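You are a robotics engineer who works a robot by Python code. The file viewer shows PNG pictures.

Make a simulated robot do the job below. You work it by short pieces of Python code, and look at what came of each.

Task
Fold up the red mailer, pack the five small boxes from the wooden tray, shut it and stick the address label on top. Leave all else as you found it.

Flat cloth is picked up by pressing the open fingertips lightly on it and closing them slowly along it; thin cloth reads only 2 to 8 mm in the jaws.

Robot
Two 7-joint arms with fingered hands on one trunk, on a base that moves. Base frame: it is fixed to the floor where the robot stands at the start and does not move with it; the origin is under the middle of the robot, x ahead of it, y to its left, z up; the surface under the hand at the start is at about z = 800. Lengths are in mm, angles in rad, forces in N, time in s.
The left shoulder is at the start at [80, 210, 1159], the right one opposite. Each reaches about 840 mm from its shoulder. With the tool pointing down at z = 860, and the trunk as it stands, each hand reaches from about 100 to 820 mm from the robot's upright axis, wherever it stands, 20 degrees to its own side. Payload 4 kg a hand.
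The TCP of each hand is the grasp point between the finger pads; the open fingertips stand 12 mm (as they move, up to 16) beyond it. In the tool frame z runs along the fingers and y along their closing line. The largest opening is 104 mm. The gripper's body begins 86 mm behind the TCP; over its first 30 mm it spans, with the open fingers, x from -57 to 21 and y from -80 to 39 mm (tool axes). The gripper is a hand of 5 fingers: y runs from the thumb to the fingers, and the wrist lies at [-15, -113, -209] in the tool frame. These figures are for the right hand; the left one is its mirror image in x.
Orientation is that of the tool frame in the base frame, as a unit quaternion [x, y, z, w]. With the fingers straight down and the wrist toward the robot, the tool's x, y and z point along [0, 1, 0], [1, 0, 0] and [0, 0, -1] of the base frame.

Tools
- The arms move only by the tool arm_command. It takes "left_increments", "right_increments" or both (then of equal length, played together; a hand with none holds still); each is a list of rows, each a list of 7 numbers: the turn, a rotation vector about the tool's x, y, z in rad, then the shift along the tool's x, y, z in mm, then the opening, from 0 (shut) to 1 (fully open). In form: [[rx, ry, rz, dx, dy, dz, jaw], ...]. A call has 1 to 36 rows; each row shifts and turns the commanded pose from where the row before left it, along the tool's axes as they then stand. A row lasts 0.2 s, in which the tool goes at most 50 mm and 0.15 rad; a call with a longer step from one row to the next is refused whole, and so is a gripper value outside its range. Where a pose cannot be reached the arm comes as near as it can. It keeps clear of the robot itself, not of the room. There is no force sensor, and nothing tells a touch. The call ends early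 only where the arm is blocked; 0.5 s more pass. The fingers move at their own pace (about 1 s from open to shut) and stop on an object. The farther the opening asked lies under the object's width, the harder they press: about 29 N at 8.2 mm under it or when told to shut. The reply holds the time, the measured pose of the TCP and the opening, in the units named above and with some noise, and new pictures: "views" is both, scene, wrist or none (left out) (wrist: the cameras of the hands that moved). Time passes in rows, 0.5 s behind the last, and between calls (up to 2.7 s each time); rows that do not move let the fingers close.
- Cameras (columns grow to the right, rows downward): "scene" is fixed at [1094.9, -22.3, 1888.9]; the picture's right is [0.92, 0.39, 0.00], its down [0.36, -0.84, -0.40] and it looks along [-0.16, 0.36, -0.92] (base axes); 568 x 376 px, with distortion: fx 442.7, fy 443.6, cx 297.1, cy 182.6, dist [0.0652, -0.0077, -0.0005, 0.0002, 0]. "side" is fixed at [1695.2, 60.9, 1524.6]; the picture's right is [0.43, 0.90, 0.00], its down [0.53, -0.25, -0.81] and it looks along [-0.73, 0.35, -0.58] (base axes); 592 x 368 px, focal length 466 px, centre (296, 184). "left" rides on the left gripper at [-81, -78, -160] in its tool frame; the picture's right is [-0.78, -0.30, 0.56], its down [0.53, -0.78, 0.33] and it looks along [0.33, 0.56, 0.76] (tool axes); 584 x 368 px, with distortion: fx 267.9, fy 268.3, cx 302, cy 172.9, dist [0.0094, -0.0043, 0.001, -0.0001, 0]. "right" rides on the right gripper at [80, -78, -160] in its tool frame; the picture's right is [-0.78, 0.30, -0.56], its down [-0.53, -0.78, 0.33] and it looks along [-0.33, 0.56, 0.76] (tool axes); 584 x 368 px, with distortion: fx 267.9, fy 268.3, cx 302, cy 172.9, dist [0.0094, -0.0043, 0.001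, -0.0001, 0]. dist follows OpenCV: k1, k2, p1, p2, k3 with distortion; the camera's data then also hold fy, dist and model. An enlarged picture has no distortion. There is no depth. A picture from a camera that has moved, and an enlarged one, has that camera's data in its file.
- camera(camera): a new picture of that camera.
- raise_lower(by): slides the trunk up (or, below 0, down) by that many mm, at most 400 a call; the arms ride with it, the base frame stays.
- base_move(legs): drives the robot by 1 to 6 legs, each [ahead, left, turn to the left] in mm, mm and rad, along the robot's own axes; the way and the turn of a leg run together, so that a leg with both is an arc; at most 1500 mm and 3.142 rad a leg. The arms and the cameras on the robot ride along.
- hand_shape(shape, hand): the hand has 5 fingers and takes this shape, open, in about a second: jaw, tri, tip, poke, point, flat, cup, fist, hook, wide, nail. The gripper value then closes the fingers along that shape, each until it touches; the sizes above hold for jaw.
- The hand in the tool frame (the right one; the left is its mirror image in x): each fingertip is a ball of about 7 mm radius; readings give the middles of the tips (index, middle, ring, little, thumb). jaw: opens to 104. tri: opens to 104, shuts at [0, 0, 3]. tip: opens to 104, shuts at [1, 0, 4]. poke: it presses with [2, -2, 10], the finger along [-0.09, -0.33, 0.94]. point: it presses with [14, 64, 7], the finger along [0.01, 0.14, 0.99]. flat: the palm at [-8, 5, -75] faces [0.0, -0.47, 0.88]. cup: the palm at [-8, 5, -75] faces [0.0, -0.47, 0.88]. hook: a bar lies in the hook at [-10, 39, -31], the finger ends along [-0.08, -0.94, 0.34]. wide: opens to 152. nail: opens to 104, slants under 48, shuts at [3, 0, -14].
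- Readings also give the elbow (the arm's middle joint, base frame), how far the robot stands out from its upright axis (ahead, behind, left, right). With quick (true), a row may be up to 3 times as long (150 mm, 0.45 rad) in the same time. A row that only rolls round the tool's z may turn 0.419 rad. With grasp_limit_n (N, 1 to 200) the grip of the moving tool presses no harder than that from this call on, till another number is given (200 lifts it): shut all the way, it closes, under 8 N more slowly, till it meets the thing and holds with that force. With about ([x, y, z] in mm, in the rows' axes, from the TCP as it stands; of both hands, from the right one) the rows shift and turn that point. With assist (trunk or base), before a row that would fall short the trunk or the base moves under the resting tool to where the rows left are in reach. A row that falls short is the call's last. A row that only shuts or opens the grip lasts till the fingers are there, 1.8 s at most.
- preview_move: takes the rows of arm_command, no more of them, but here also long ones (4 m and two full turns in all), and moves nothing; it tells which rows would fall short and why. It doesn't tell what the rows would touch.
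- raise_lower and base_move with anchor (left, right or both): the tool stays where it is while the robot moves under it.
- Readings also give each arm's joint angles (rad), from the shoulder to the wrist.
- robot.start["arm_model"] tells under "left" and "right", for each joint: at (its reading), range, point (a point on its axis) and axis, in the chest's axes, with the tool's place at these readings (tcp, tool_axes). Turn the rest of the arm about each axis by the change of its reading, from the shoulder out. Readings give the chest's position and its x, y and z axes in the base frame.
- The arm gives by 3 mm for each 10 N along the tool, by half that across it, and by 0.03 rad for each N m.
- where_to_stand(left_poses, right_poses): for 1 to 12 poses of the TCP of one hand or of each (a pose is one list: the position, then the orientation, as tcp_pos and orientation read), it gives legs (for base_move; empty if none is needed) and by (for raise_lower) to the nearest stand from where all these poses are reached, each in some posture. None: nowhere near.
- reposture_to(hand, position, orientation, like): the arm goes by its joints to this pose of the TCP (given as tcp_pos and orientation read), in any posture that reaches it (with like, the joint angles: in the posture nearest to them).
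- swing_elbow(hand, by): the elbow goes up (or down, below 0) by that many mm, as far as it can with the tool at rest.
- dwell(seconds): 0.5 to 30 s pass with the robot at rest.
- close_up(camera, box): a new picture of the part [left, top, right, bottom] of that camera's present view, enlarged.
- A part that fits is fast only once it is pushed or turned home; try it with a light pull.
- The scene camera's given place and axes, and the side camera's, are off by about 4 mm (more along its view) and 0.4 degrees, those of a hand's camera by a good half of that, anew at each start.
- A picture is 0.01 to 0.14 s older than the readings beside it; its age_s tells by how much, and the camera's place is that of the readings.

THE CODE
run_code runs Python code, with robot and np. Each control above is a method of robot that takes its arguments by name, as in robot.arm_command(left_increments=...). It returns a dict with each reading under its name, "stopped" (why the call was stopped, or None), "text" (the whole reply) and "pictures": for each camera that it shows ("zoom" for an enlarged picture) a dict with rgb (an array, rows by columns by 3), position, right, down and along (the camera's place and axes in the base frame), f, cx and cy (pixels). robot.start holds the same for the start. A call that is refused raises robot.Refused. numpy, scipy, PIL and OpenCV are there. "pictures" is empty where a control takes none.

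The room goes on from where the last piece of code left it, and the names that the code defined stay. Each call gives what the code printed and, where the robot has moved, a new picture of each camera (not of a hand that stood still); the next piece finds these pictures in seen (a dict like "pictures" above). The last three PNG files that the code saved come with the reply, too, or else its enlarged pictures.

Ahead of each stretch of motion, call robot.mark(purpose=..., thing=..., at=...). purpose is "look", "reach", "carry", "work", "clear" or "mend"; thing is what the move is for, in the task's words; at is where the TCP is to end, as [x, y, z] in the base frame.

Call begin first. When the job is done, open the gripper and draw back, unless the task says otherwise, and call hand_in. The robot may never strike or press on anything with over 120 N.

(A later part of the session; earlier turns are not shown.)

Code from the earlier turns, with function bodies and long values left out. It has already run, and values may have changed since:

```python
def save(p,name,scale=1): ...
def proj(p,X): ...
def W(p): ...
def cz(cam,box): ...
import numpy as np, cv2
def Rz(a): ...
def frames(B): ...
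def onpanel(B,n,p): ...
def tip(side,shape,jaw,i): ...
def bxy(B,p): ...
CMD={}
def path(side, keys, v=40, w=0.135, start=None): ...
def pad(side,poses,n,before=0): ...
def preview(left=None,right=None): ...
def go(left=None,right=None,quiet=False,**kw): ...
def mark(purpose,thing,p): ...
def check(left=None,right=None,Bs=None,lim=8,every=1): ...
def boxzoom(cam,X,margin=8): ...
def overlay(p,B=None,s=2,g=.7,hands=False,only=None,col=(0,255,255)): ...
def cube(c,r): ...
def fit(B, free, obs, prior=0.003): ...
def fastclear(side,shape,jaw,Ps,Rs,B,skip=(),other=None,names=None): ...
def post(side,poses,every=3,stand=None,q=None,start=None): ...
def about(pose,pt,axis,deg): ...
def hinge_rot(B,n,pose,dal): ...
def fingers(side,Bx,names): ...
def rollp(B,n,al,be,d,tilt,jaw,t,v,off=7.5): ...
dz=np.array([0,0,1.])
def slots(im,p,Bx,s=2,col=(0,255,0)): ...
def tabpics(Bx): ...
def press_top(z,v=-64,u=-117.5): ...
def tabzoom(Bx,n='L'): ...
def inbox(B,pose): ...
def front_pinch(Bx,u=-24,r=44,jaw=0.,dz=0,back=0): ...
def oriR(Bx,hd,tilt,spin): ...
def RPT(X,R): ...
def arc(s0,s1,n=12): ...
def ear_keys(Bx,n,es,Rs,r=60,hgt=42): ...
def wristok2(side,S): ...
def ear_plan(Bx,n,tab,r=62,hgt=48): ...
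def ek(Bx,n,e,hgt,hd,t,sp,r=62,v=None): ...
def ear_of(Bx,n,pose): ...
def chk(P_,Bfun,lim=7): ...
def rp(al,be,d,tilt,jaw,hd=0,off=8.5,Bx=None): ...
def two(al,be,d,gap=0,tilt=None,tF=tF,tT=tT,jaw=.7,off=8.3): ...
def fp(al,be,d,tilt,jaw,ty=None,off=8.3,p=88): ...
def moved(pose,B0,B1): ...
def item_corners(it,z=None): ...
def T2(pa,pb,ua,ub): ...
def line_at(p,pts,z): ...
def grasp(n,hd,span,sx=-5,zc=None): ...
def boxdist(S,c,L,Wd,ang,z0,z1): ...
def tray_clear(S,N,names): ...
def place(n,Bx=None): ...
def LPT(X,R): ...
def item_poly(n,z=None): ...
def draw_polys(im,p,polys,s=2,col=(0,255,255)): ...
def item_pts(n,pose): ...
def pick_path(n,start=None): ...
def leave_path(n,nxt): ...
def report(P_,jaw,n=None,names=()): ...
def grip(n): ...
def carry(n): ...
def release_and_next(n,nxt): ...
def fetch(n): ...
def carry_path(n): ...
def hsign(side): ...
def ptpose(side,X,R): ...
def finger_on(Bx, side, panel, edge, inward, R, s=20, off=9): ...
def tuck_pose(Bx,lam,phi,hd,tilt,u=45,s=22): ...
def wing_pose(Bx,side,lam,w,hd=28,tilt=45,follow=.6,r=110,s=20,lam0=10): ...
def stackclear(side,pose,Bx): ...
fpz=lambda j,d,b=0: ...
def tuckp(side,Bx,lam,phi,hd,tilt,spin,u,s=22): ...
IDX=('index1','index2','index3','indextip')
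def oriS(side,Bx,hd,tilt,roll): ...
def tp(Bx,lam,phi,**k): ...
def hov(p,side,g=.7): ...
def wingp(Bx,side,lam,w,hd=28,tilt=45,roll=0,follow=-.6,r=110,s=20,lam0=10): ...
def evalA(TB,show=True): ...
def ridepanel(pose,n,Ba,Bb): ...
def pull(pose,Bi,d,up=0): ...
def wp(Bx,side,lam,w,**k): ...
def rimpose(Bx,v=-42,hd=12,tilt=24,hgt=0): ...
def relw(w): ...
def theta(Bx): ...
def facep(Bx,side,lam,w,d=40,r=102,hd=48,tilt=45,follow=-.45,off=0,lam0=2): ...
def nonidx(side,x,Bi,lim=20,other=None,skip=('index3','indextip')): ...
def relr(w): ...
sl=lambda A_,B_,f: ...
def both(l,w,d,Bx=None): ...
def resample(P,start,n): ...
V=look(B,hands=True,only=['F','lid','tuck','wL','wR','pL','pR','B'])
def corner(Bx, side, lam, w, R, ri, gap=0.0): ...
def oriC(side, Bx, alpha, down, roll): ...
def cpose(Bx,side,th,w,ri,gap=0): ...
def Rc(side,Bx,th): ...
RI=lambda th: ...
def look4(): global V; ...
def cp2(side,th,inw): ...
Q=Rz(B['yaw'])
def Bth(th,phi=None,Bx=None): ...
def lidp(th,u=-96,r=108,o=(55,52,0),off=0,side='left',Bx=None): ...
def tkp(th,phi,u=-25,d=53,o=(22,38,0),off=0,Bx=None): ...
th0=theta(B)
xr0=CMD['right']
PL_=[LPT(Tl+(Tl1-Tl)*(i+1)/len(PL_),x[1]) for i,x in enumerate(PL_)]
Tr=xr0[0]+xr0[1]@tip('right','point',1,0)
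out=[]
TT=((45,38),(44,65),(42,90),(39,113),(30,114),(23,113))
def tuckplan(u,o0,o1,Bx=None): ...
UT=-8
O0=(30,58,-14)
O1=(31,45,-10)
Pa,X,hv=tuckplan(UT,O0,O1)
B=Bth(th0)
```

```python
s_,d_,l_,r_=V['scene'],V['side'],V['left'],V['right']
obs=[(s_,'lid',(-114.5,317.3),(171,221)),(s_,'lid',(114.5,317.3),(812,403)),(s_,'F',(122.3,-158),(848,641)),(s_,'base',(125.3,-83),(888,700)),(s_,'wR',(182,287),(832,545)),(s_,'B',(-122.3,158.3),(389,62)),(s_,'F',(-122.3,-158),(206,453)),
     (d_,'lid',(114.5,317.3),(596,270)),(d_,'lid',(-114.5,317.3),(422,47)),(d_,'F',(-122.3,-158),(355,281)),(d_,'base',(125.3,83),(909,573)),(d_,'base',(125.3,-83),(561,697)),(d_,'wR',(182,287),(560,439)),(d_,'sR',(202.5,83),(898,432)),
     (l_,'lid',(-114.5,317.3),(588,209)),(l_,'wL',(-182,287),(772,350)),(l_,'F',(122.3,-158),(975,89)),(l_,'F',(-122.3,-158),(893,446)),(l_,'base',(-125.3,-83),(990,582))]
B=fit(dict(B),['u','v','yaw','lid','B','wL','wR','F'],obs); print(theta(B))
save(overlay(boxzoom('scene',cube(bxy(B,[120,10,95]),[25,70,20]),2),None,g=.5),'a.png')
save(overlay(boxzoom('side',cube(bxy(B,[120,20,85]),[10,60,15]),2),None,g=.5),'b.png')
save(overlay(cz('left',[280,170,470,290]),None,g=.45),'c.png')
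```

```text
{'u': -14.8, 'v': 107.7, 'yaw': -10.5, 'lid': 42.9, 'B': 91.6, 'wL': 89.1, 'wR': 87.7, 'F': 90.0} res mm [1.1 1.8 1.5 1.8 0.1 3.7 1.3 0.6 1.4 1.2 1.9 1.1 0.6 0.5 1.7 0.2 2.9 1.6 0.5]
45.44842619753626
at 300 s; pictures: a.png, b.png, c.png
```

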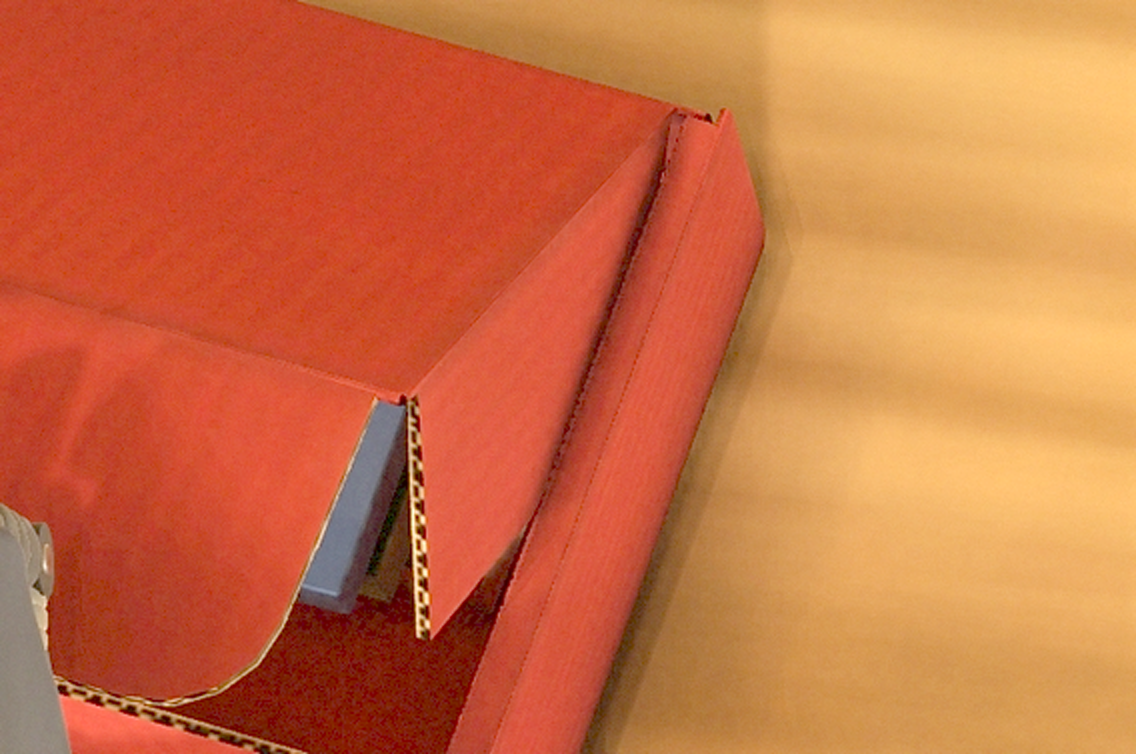

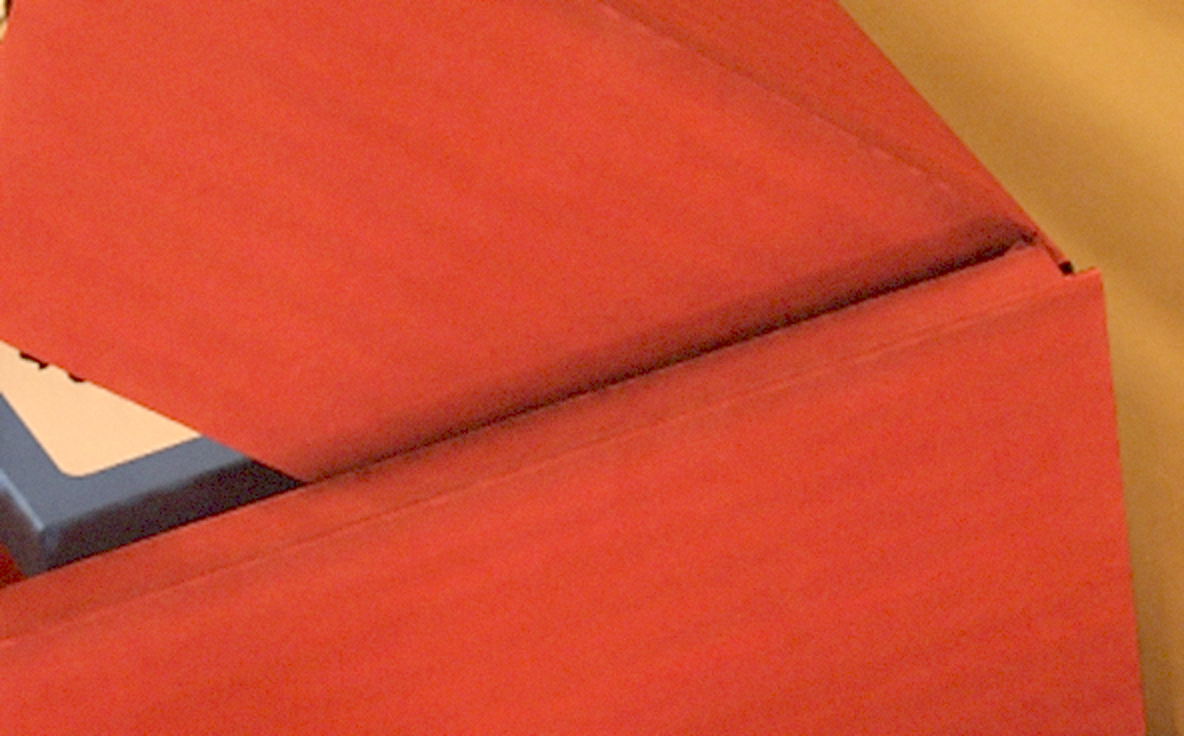

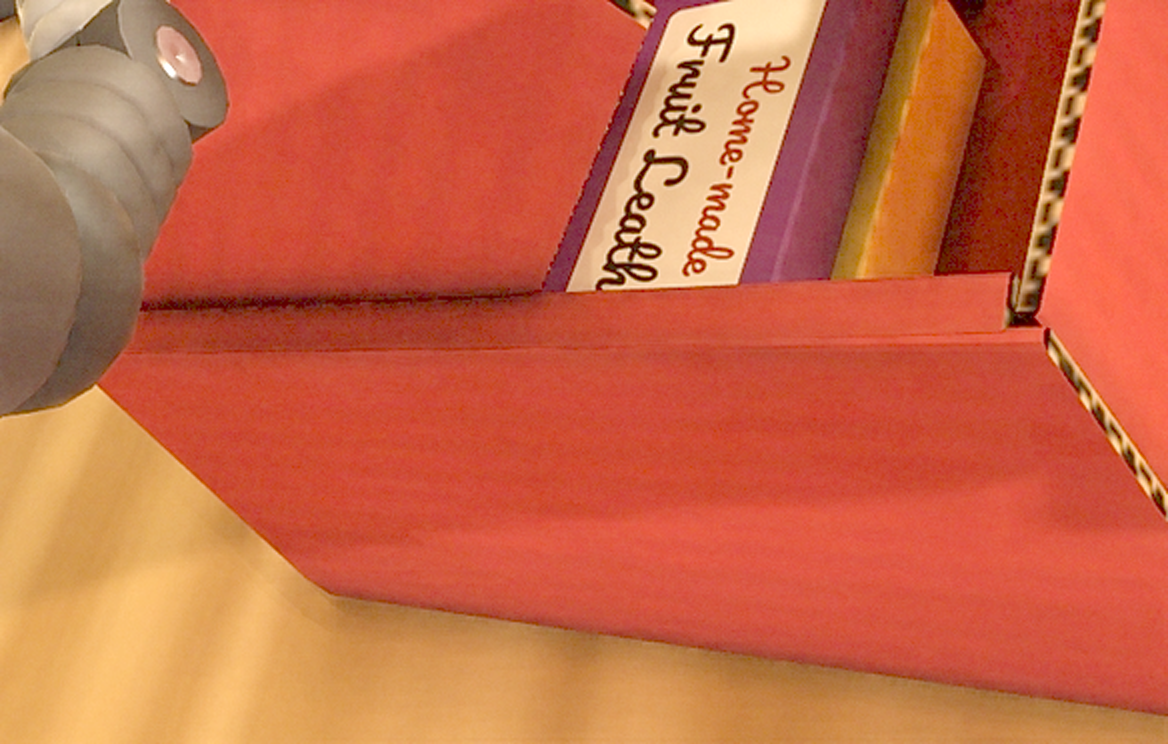

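```python
B0=dict(B); Q=Rz(B['yaw']); th0=theta(B)
def lidride(x0,Ba,th,Bx=None,R=None):
    T=x0[0]+x0[1]@tip('left','point',1,0); Ra,ta=frames(Ba)['lid']; Rb,tb=frames(Bth(th,None,Bx))['lid']
    return LPT(Rb@(Ra.T@(T-ta))+tb,x0[1] if R is None else R)
oo=lambda f:tuple(np.array(O0)+(np.array(O1)-O0)*f)
S_=[(th0,38.5,0,54),(45,52,.17,54),(44.5,66,.35,54),(43.7,79,.5,54),(42.7,91,.65,54),(41,103,.85,53.5),(39,115,1,53)]
PR_=[tkp(th,ph,u=-10,d=d,o=oo(f))[0] for th,ph,f,d in S_]; xl0=CMD['left']; PL_=[lidride(xl0,B0,th) for th,_,_,_ in S_]
print([round(float(np.linalg.norm(b[0]-a[0]))) for a,b in zip([CMD['right']]+PR_,PR_)]); preview(PL_,PR_)
mark('work','red mailer tuck flap',PR_[-1][0]); go(PL_,PR_)
B=Bth(39,112)
look4(); fingers('left',B,['lid']); fingers('right',B,['tuck'])
```

```text
[8, 16, 17, 16, 15, 16, 15]
7 rows: every row is in reach
left at [-169.9  116.1  115.3] off [-0.7 -2.  -2.7] rot 0.009 w 95.9 q [0.59, 0.83, -0.01, 1.02, 1.23, -1.82, -1.37] elbow [-205.8 -189.8  137.9]
right at [ 4.4  6.4 94.1] off [ 0.1 -1.5  2.3] rot 0.009 w 95.9 q [-0.46, 0.13, -0.47, 1.87, -0.6, -0.84, 0.5] elbow [ 328.7 -339.4   58.8]
clock 301.9 stand [ 114.2 -438.6   90.1   -1.7]
tips [[-13.5, 63.0, -0.3], [9.4, -7.2, -57.2], [24.4, -9.9, -62.7], [37.0, -9.8, -67.1], [-17.8, 31.1, -26.7]] w 95.9
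lid [[-101.6, 263.7, -3.4], [-188.4, 296.4, 5.7], [-201.1, 291.2, -2.9], [-209.9, 286.4, -11.8], [-133.1, 288.4, 8.1]]
tips [[13.4, 62.7, -0.4], [-8.9, -7.2, -58.1], [-24.8, -10.2, -64.0], [-36.4, -9.7, -67.3], [18.3, 31.0, -26.9]] w 95.9
tuck [[-8.1, 370.7, -8.5], [65.2, 380.7, -65.5], [80.9, 374.5, -62.3], [90.6, 368.7, -58.1], [13.6, 379.5, -42.9]]
at 302 s; pictures: scene, right, left, side, a.png, b.png, c.png
```

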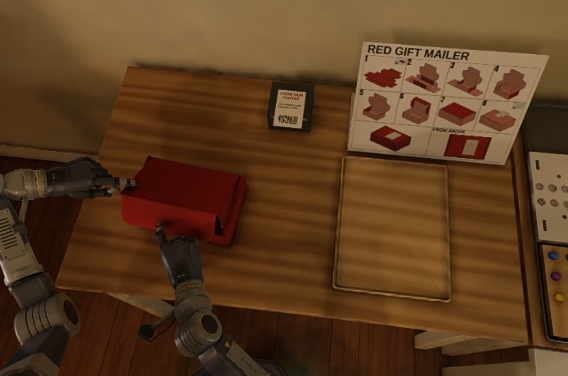

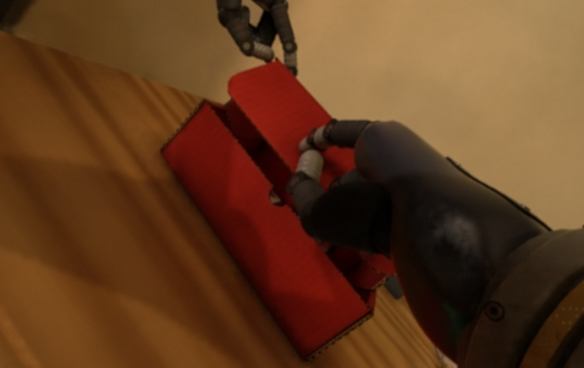

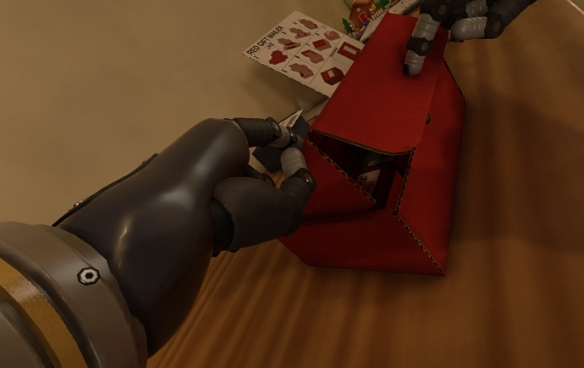

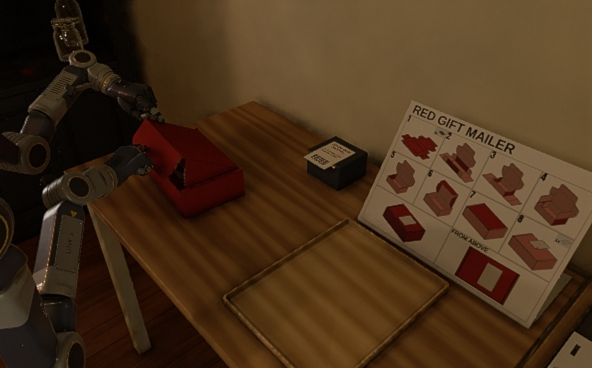

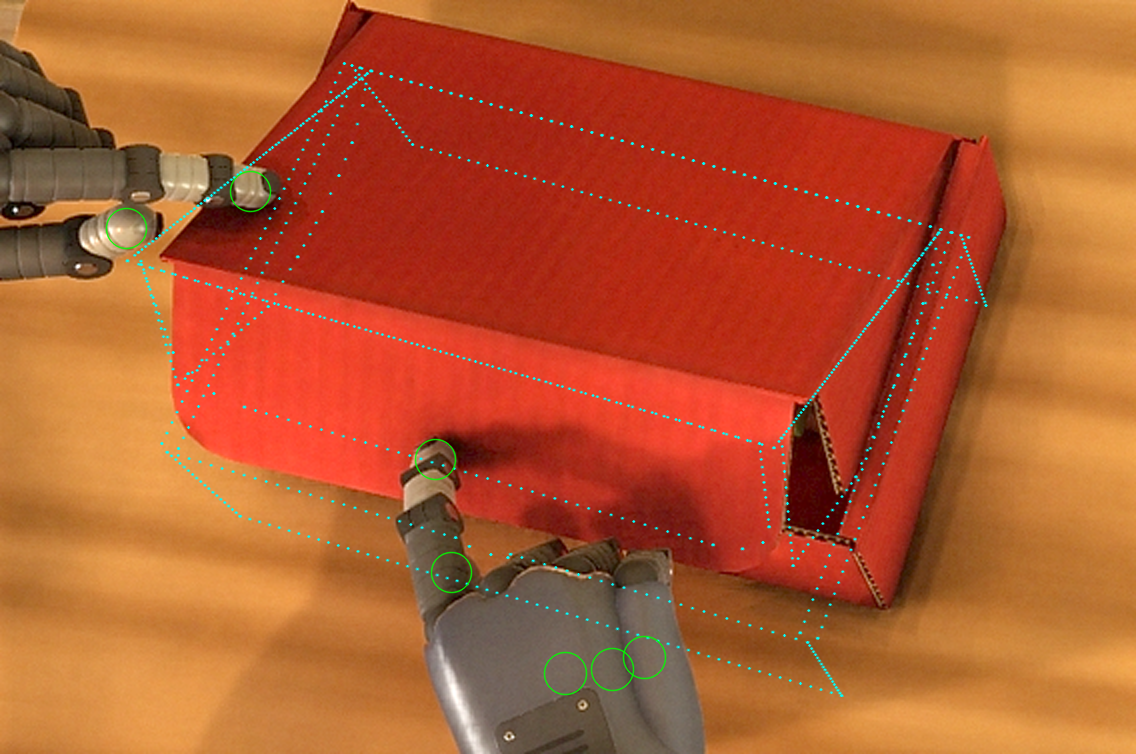

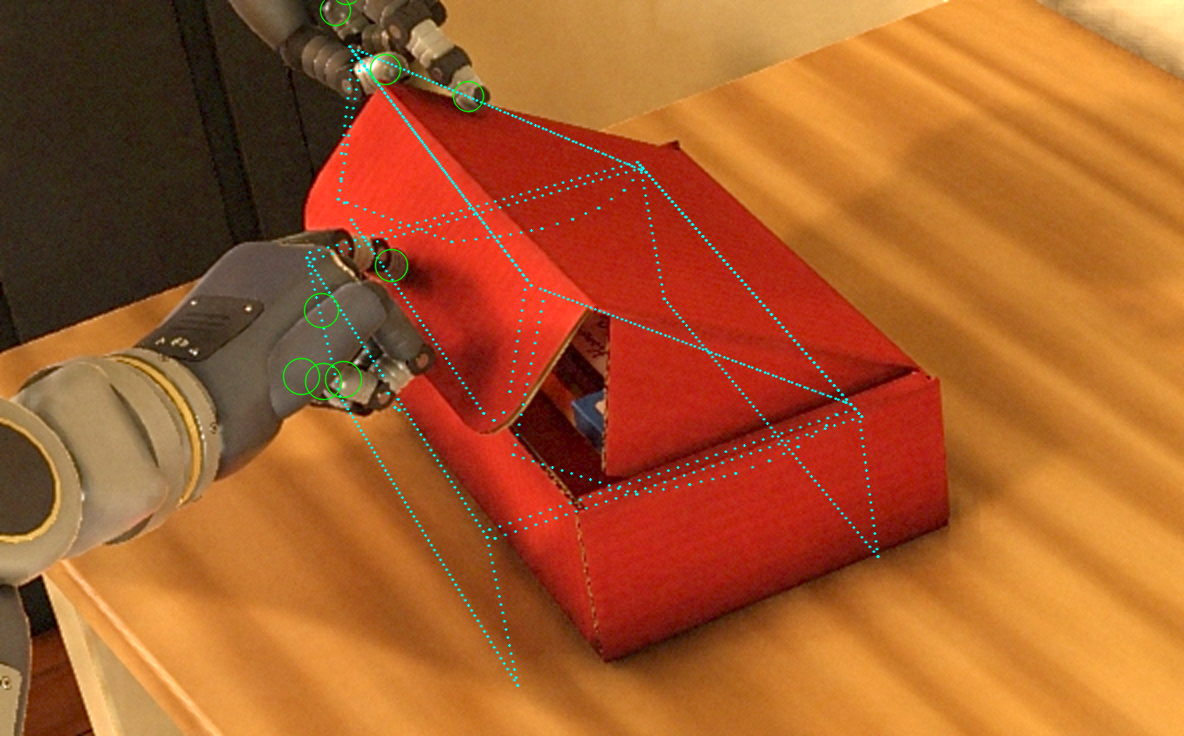

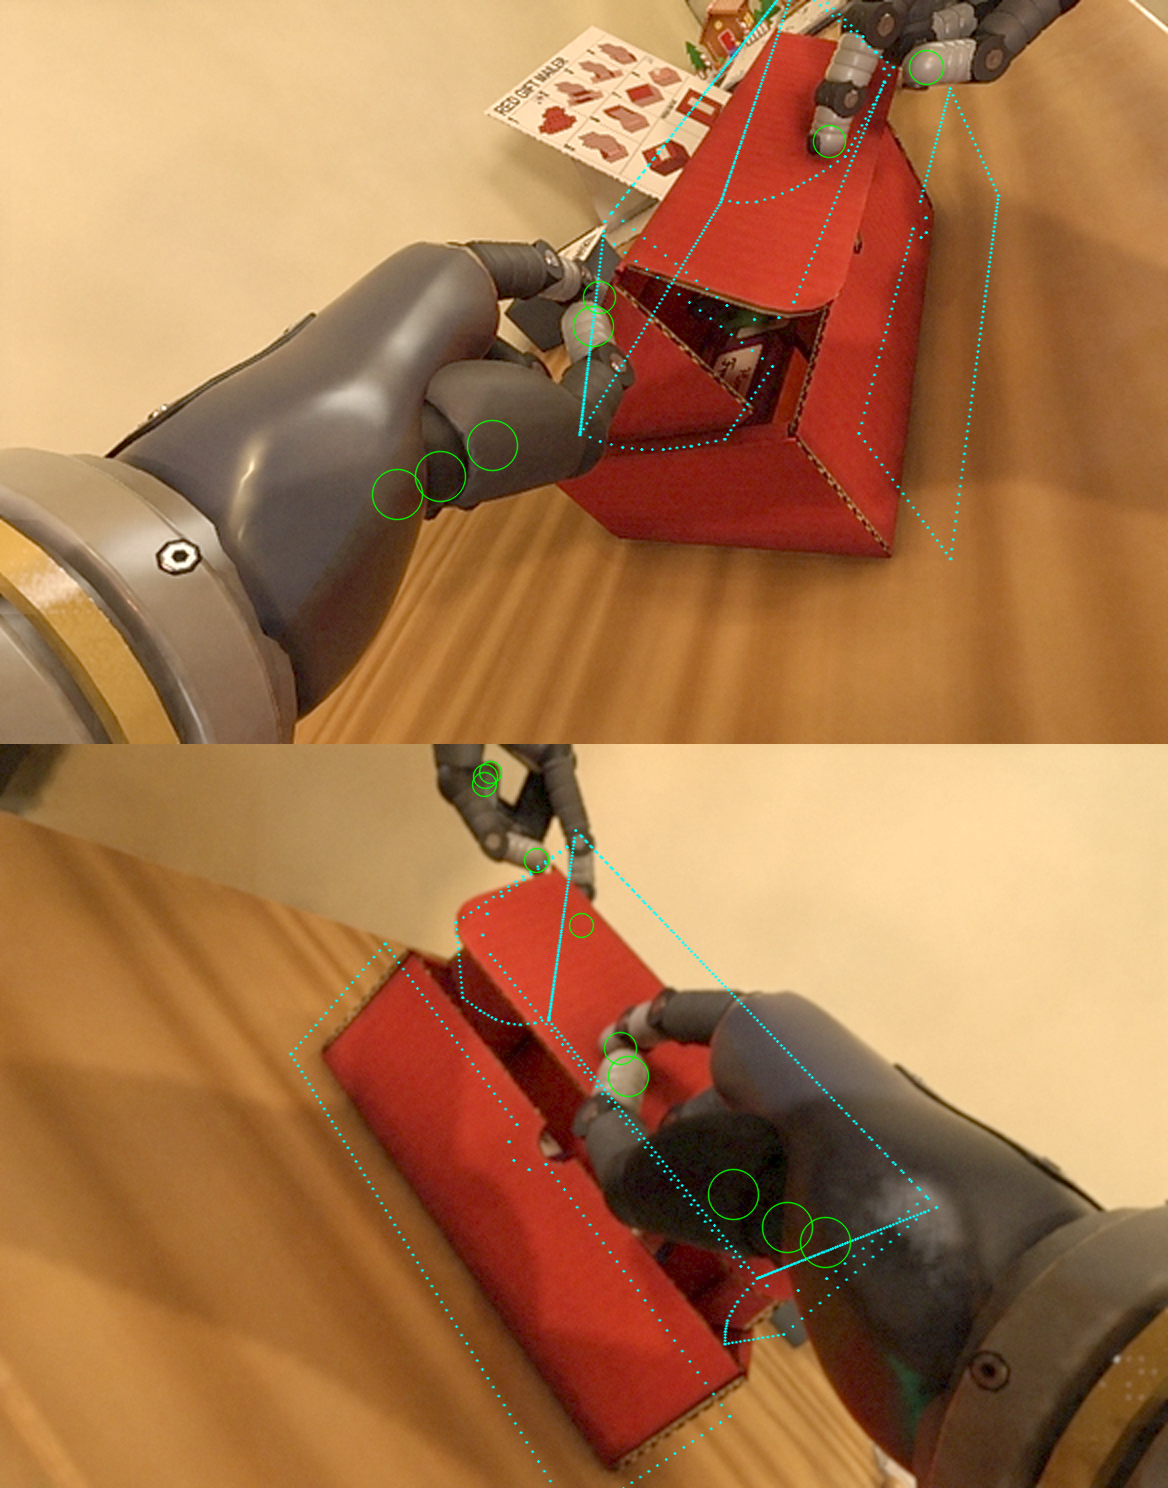

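```python
s_,d_,l_,r_=V['scene'],V['side'],V['left'],V['right']
obs=[(s_,'lid',(-114.5,317.3),(162,257)),(s_,'lid',(114.5,317.3),(808,402)),(s_,'F',(122.3,-158),(852,546)),(s_,'base',(125.3,-83),(887,608)),(s_,'B',(-122.3,158.3),(352,4)),(s_,'sR',(202.5,83),(987,138)),
     (d_,'lid',(114.5,317.3),(595,308)),(d_,'lid',(-114.5,317.3),(385,84)),(d_,'base',(125.3,83),(947,525)),(d_,'base',(125.3,-83),(605,660)),(d_,'sR',(202.5,83),(939,378)),(d_,'F',(122.3,-158),(578,499)),
     (l_,'lid',(-114.5,317.3),(619,268)),(l_,'F',(-122.3,-158),(791,434)),(l_,'base',(-125.3,-83),(890,555)),(r_,'F',(-122.3,-158),(413,953-744)),(r_,'base',(125.3,-83),(610,1467-744)),(r_,'F',(122.3,-158),(742,1372-744))]
B=fit(dict(B,v=140,lid=60,yaw=-7),['u','v','yaw','lid','B','F'],obs); print(theta(B))
for ph in(68,72,76,80):
    Bi=dict(B,tuck=ph); print(ph,[((proj(p_,W(onpanel(Bi,'tuck',(u_,v_,0))))[0]+.5)*2-.5).round().tolist() for p_,u_,v_ in((d_,109.5,366),(d_,98.5,385),(l_,-109.5,366),(l_,-87.5,388))])
B['tuck']=74; fingers('left',B,['lid']); fingers('right',B,['tuck'])
save(overlay(d_,B,hands=True,only=['F','lid','tuck','wR','pR']),'a.png'); save(overlay(l_,B,g=.6,hands=True,only=['F','lid','tuck','wL']),'b.png')
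```

```text
{'u': -13.1, 'v': 137.9, 'yaw': -7.3, 'lid': 58.3, 'B': 91.3, 'F': 90.1} res mm [1.1 0.5 2.4 1.6 2.3 2.1 0.8 2.5 2.4 0.9 0.5 3.4 2.9 1.3 0.5 4.7 3.3 0.2]
30.395416986386103
68 [[509.0, 400.0], [466.0, 423.0], [767.0, 298.0], [851.0, 269.0]]
72 [[515.0, 403.0], [475.0, 428.0], [765.0, 306.0], [847.0, 280.0]]
76 [[522.0, 406.0], [484.0, 433.0], [763.0, 313.0], [842.0, 291.0]]
80 [[529.0, 409.0], [494.0, 436.0], [760.0, 320.0], [837.0, 301.0]]
tips [[-13.5, 63.0, -0.3], [9.4, -7.2, -57.2], [24.4, -9.9, -62.7], [37.0, -9.8, -67.1], [-17.8, 31.1, -26.7]] w 95.9
lid [[-99.4, 283.6, -6.5], [-187.8, 313.1, -4.8], [-199.9, 306.0, -12.9], [-208.2, 299.6, -21.2], [-132.2, 308.2, 0.3]]
tips [[13.4, 62.7, -0.4], [-8.9, -7.2, -58.1], [-24.8, -10.2, -64.0], [-36.4, -9.7, -67.3], [18.3, 31.0, -26.9]] w 95.9
tuck [[-9.7, 366.4, -6.8], [60.3, 406.0, -54.3], [76.3, 399.7, -55.1], [86.3, 392.9, -54.7], [10.0, 391.9, -33.2]]
at 302 s; pictures: a.png, b.png
```

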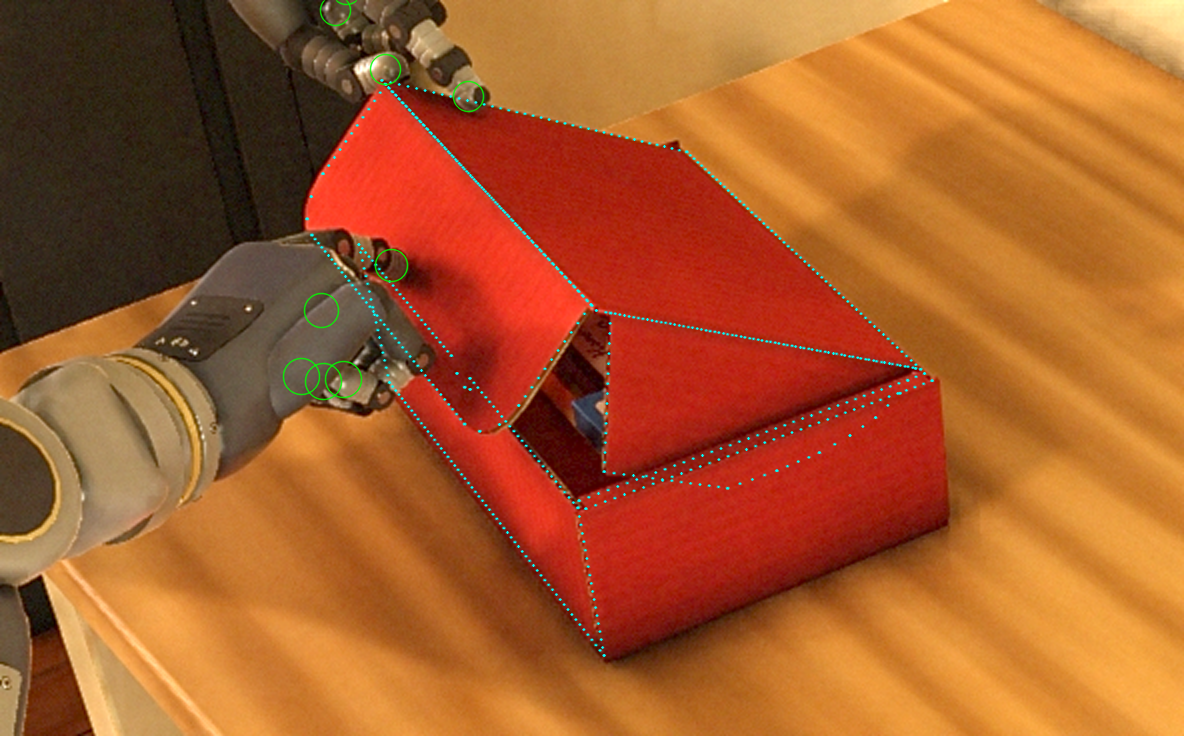

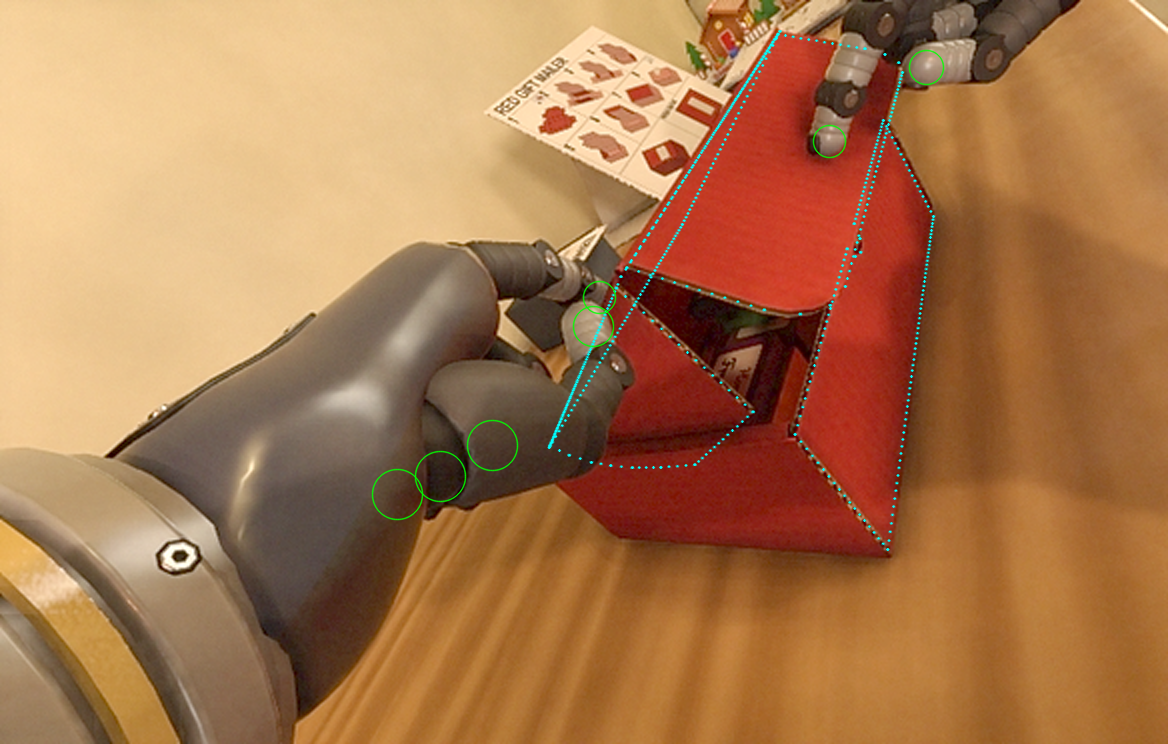

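```python
B0=dict(B); Q=Rz(B['yaw']); th0=theta(B); OL=(52,54,0)
hv=lidp(th0,u=-96,r=22,o=OL,off=7); pr=lidp(th0,u=-96,r=22,o=OL,off=-9)
print(nonidx('left',pr,Bth(th0,74),16))
a_=lidp(th0,u=-99,r=118,o=(57,52,0),off=8); m_=lidp(th0,u=-97,r=70,o=(54,53,0),off=11)
PL_=path('left',[(*a_,12),(*m_,28),(*hv,24)]); check(PL_,None,Bth(th0,74),lim=5); post('left',PL_+[pr]); preview(PL_+[pr])
mark('mend','red mailer lid',hv[0]); go(PL_)
B=dict(B0)
look4(); fingers('left',B,['lid']); fingers('right',B,['tuck'])
```

```text
{'lid': (-0.5, 'index2'), 'eBL': (9.1, 'thumb2'), 'sL': (1.8, 'thumb3'), 'pL': (1.8, 'thumb3'), 'iL': (7.4, 'thumb3'), 'wL': (3.4, 'index2')}
  left 0 [0.57, 0.83, -0.01, 1.02, 1.21, -1.77, -1.35] elbow [-207. -186.  142.] wrist [-358.   53.  243.] err 0.0
  left 3 [0.5, 0.92, -0.03, 0.76, 1.16, -1.58, -1.45] elbow [-203. -163.  160.] wrist [-339.  100.  214.] err 0.0
  left 5 [0.49, 0.91, -0.03, 0.69, 1.16, -1.52, -1.51] elbow [-200. -163.  159.] wrist [-335.  104.  189.] err 0.0
6 rows: every row is in reach
left at [-154.3  200.6   69.2] off [ 1.6 -0.3 -2.5] rot 0.011 w 95.9 q [0.48, 0.95, -0.02, 0.67, 1.16, -1.53, -1.5] elbow [-198.9 -153.2  167. ]
right at [ 4.9  6.8 94.3] off [ 0.7 -1.1  2.5] rot 0.008 w 0.0 q [-0.46, 0.13, -0.47, 1.87, -0.6, -0.84, 0.5] elbow [ 328.7 -339.4   58.8]
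clock 303.4 stand [ 114.2 -438.6   90.1   -1.7]
tips [[-14.6, 62.5, 0.8], [9.4, -7.2, -57.2], [24.4, -9.9, -62.7], [37.0, -9.8, -67.1], [-17.8, 31.1, -26.7]] w 95.9
lid [[-95.4, 179.5, -10.5], [-180.5, 218.7, -8.1], [-193.6, 212.9, -15.6], [-202.9, 207.2, -23.3], [-125.7, 207.7, -4.7]]
tips [[13.8, 62.5, 0.3], [-8.9, -7.2, -58.1], [-24.8, -10.2, -64.0], [-36.4, -9.7, -67.3], [18.3, 31.0, -26.9]] w 0.0
tuck [[-9.5, 366.4, -6.1], [60.7, 405.6, -54.2], [76.7, 399.3, -55.0], [86.7, 392.6, -54.6], [10.5, 391.4, -33.1]]
at 303 s; pictures: scene, right, left, side, a.png, b.png, c.png
```

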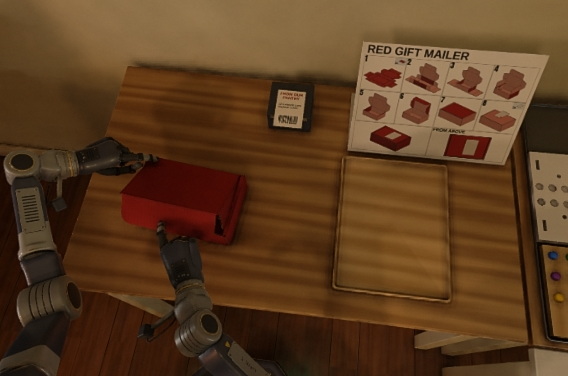

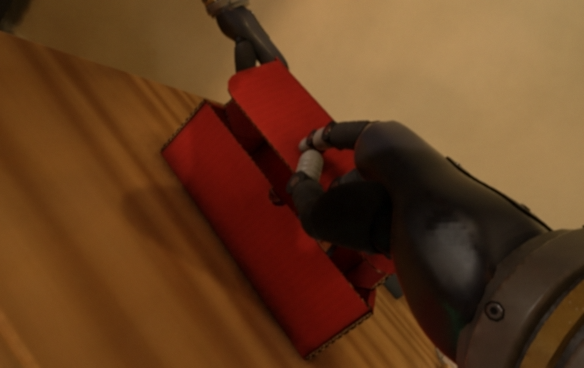

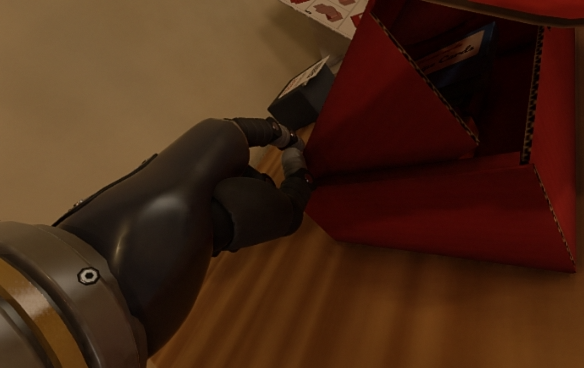

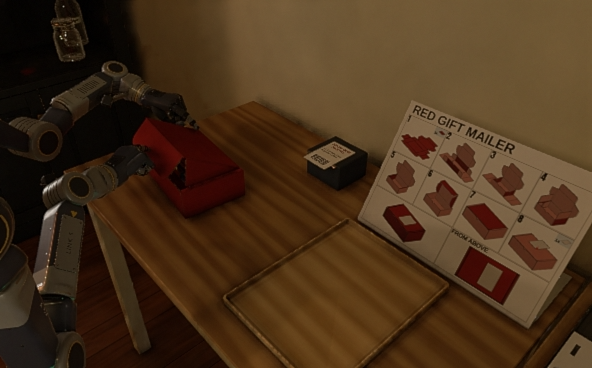

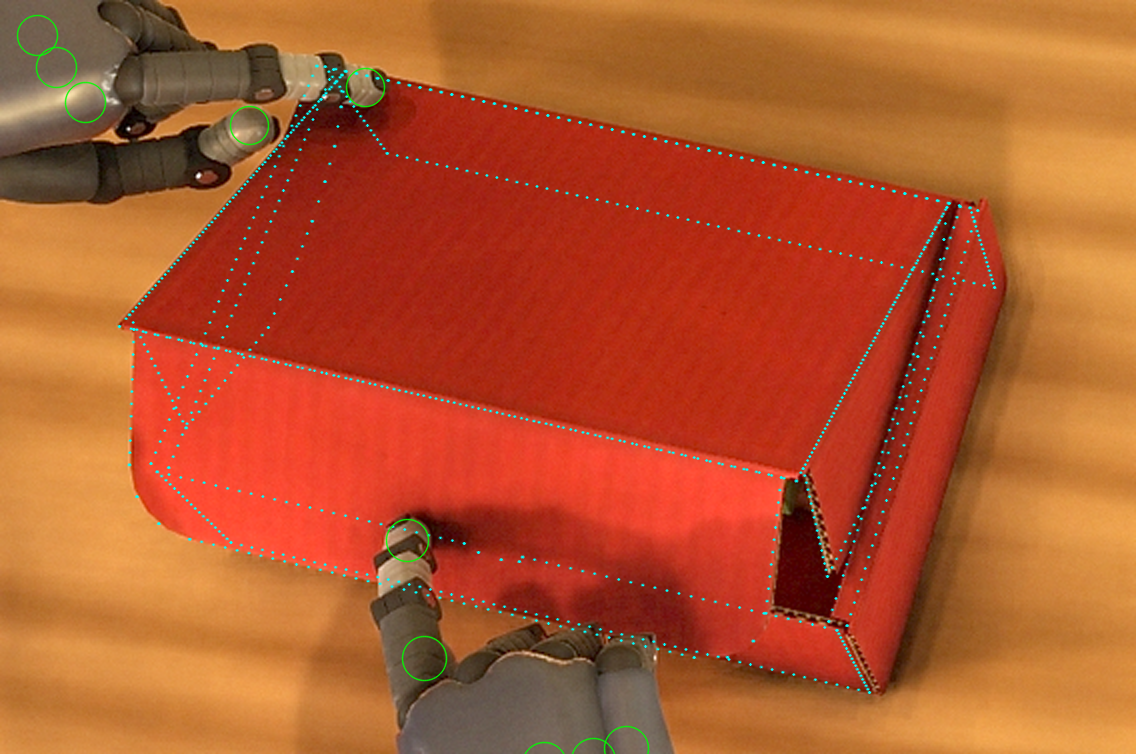

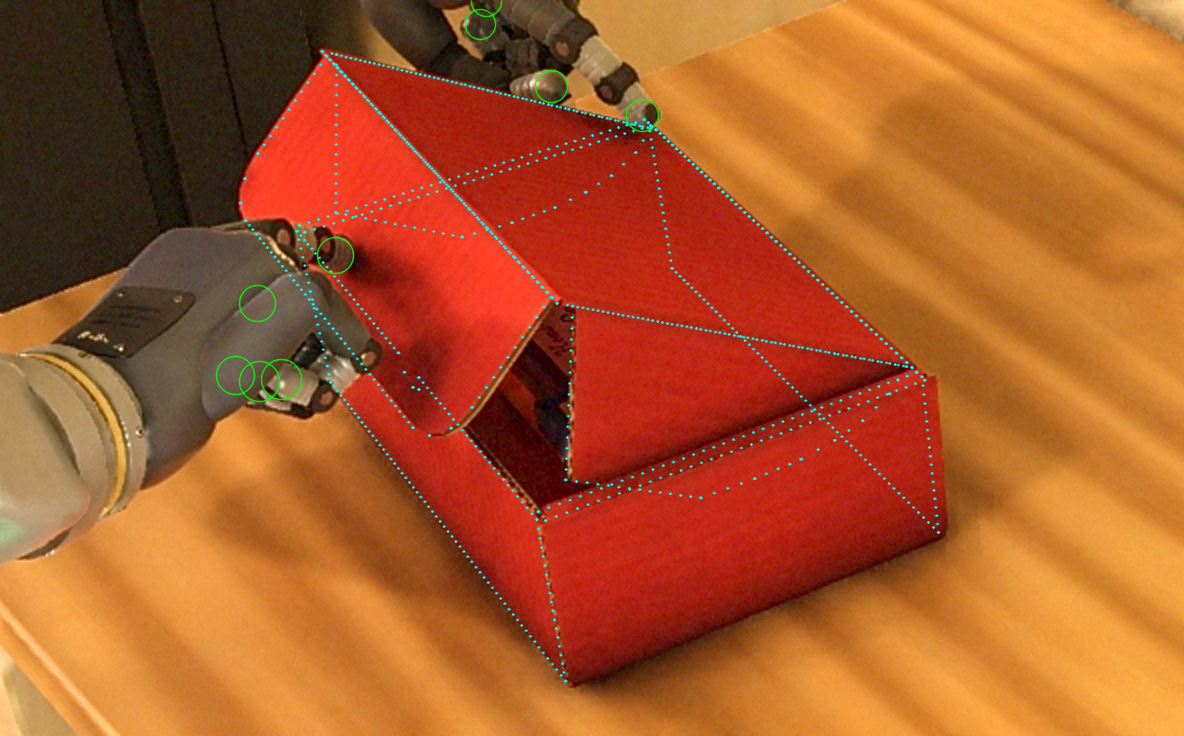

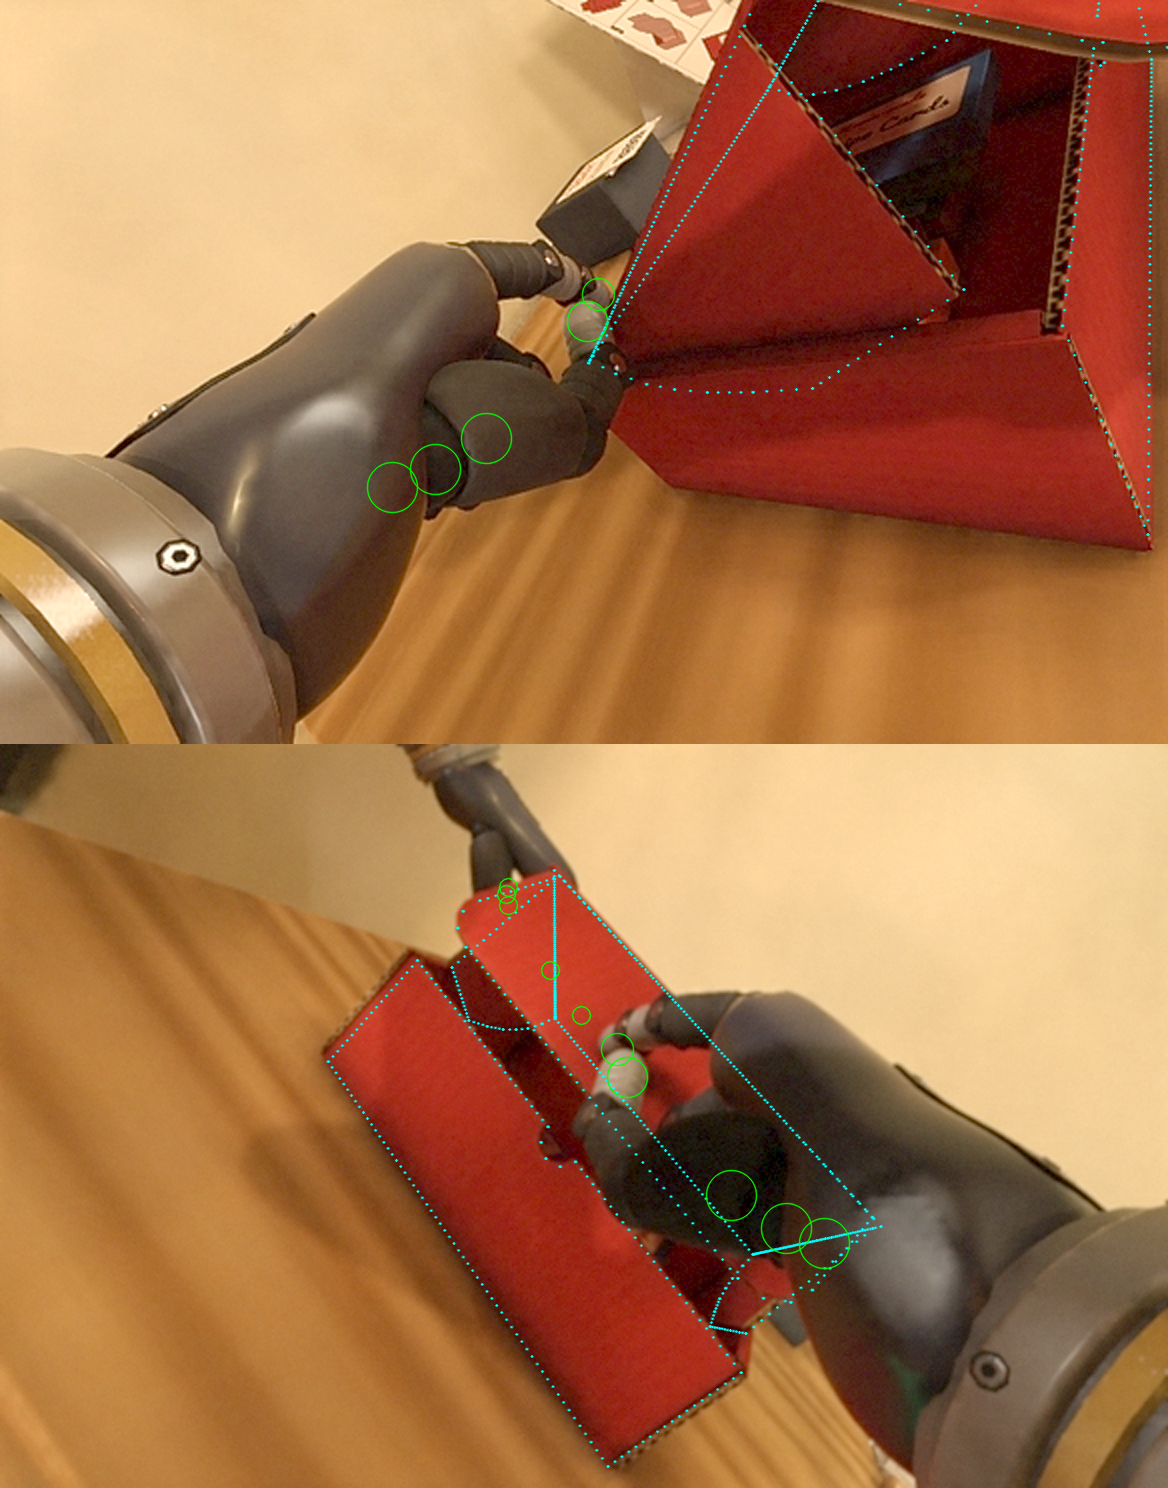

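```python
c=CMD['left']; nrm=frames(B0)['lid'][0][:,2]; dirp=(nrm-dz)/np.linalg.norm(nrm-dz)
PLp=[(c[0]+dirp*a,c[1],1.) for a in(4,8.5,12)]
xr0=CMD['right']; T=xr0[0]+xr0[1]@tip('right','point',1,0); Rr,t=frames(B0)['tuck']; loc=(T-t)@Rr; print(loc)
def tk2(th,ph,dd,Bx=None,R=None): return RPT(onpanel(Bth(th,ph,Bx),'tuck',loc+[0,dd,0]),xr0[1] if R is None else R)
S_=[(th0,83,-1),(th0+.3,93,-2),(th0+.6,102,-3),(th0+.8,110,-3.5),(th0+.8,116,-4)]
PR_=[tk2(*a) for a in S_]; print([nonidx('right',x,Bth(a[0],a[1]),14) for x,a in zip(PR_,S_)])
mark('work','red mailer tuck flap',PR_[-1][0]); go(pad('left',PLp,8),pad('right',PR_,8,3))
B=Bth(31,114)
look4(); fingers('left',B,['lid']); fingers('right',B,['tuck'])
```

```text
[-11.5 365.   -4.3]
[{'tuck': (11.4, 'index2')}, {'tuck': (10.6, 'index2')}, {'tuck': (9.5, 'index2')}, {'tuck': (8.2, 'index2')}, {'tuck': (7.0, 'index2')}]
left at [-156.1  199.    59.9] off [ 0.2  1.3 -0.2] rot 0.015 w 0.1 q [0.48, 0.94, -0.02, 0.66, 1.16, -1.52, -1.52] elbow [-198.8 -159.1  162.8]
right at [ 9.1 35.3 83.9] off [ 1.  -2.7  3.6] rot 0.009 w 95.9 q [-0.41, 0.17, -0.44, 1.78, -0.52, -0.76, 0.45] elbow [ 324.1 -331.1   57.5]
clock 305.5 stand [ 114.2 -438.6   90.1   -1.7]
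tips [[-12.6, 65.1, -0.9], [9.4, -7.2, -57.2], [24.4, -9.9, -62.7], [37.0, -9.8, -67.1], [-17.8, 31.1, -26.7]] w 0.1
lid [[-97.4, 175.4, -5.5], [-182.1, 216.2, 2.0], [-195.3, 210.5, -5.5], [-204.7, 205.2, -13.3], [-127.3, 204.6, 4.7]]
tips [[13.4, 58.5, 0.5], [-8.9, -7.2, -58.1], [-24.8, -10.2, -64.0], [-36.4, -9.7, -67.3], [18.3, 31.0, -26.9]] w 95.9
tuck [[-6.6, 362.5, -8.5], [61.4, 359.4, -68.6], [77.4, 354.1, -65.1], [87.4, 349.1, -60.5], [11.1, 361.9, -43.4]]
at 306 s; pictures: scene, right, left, side, a.png, b.png, c.png
```

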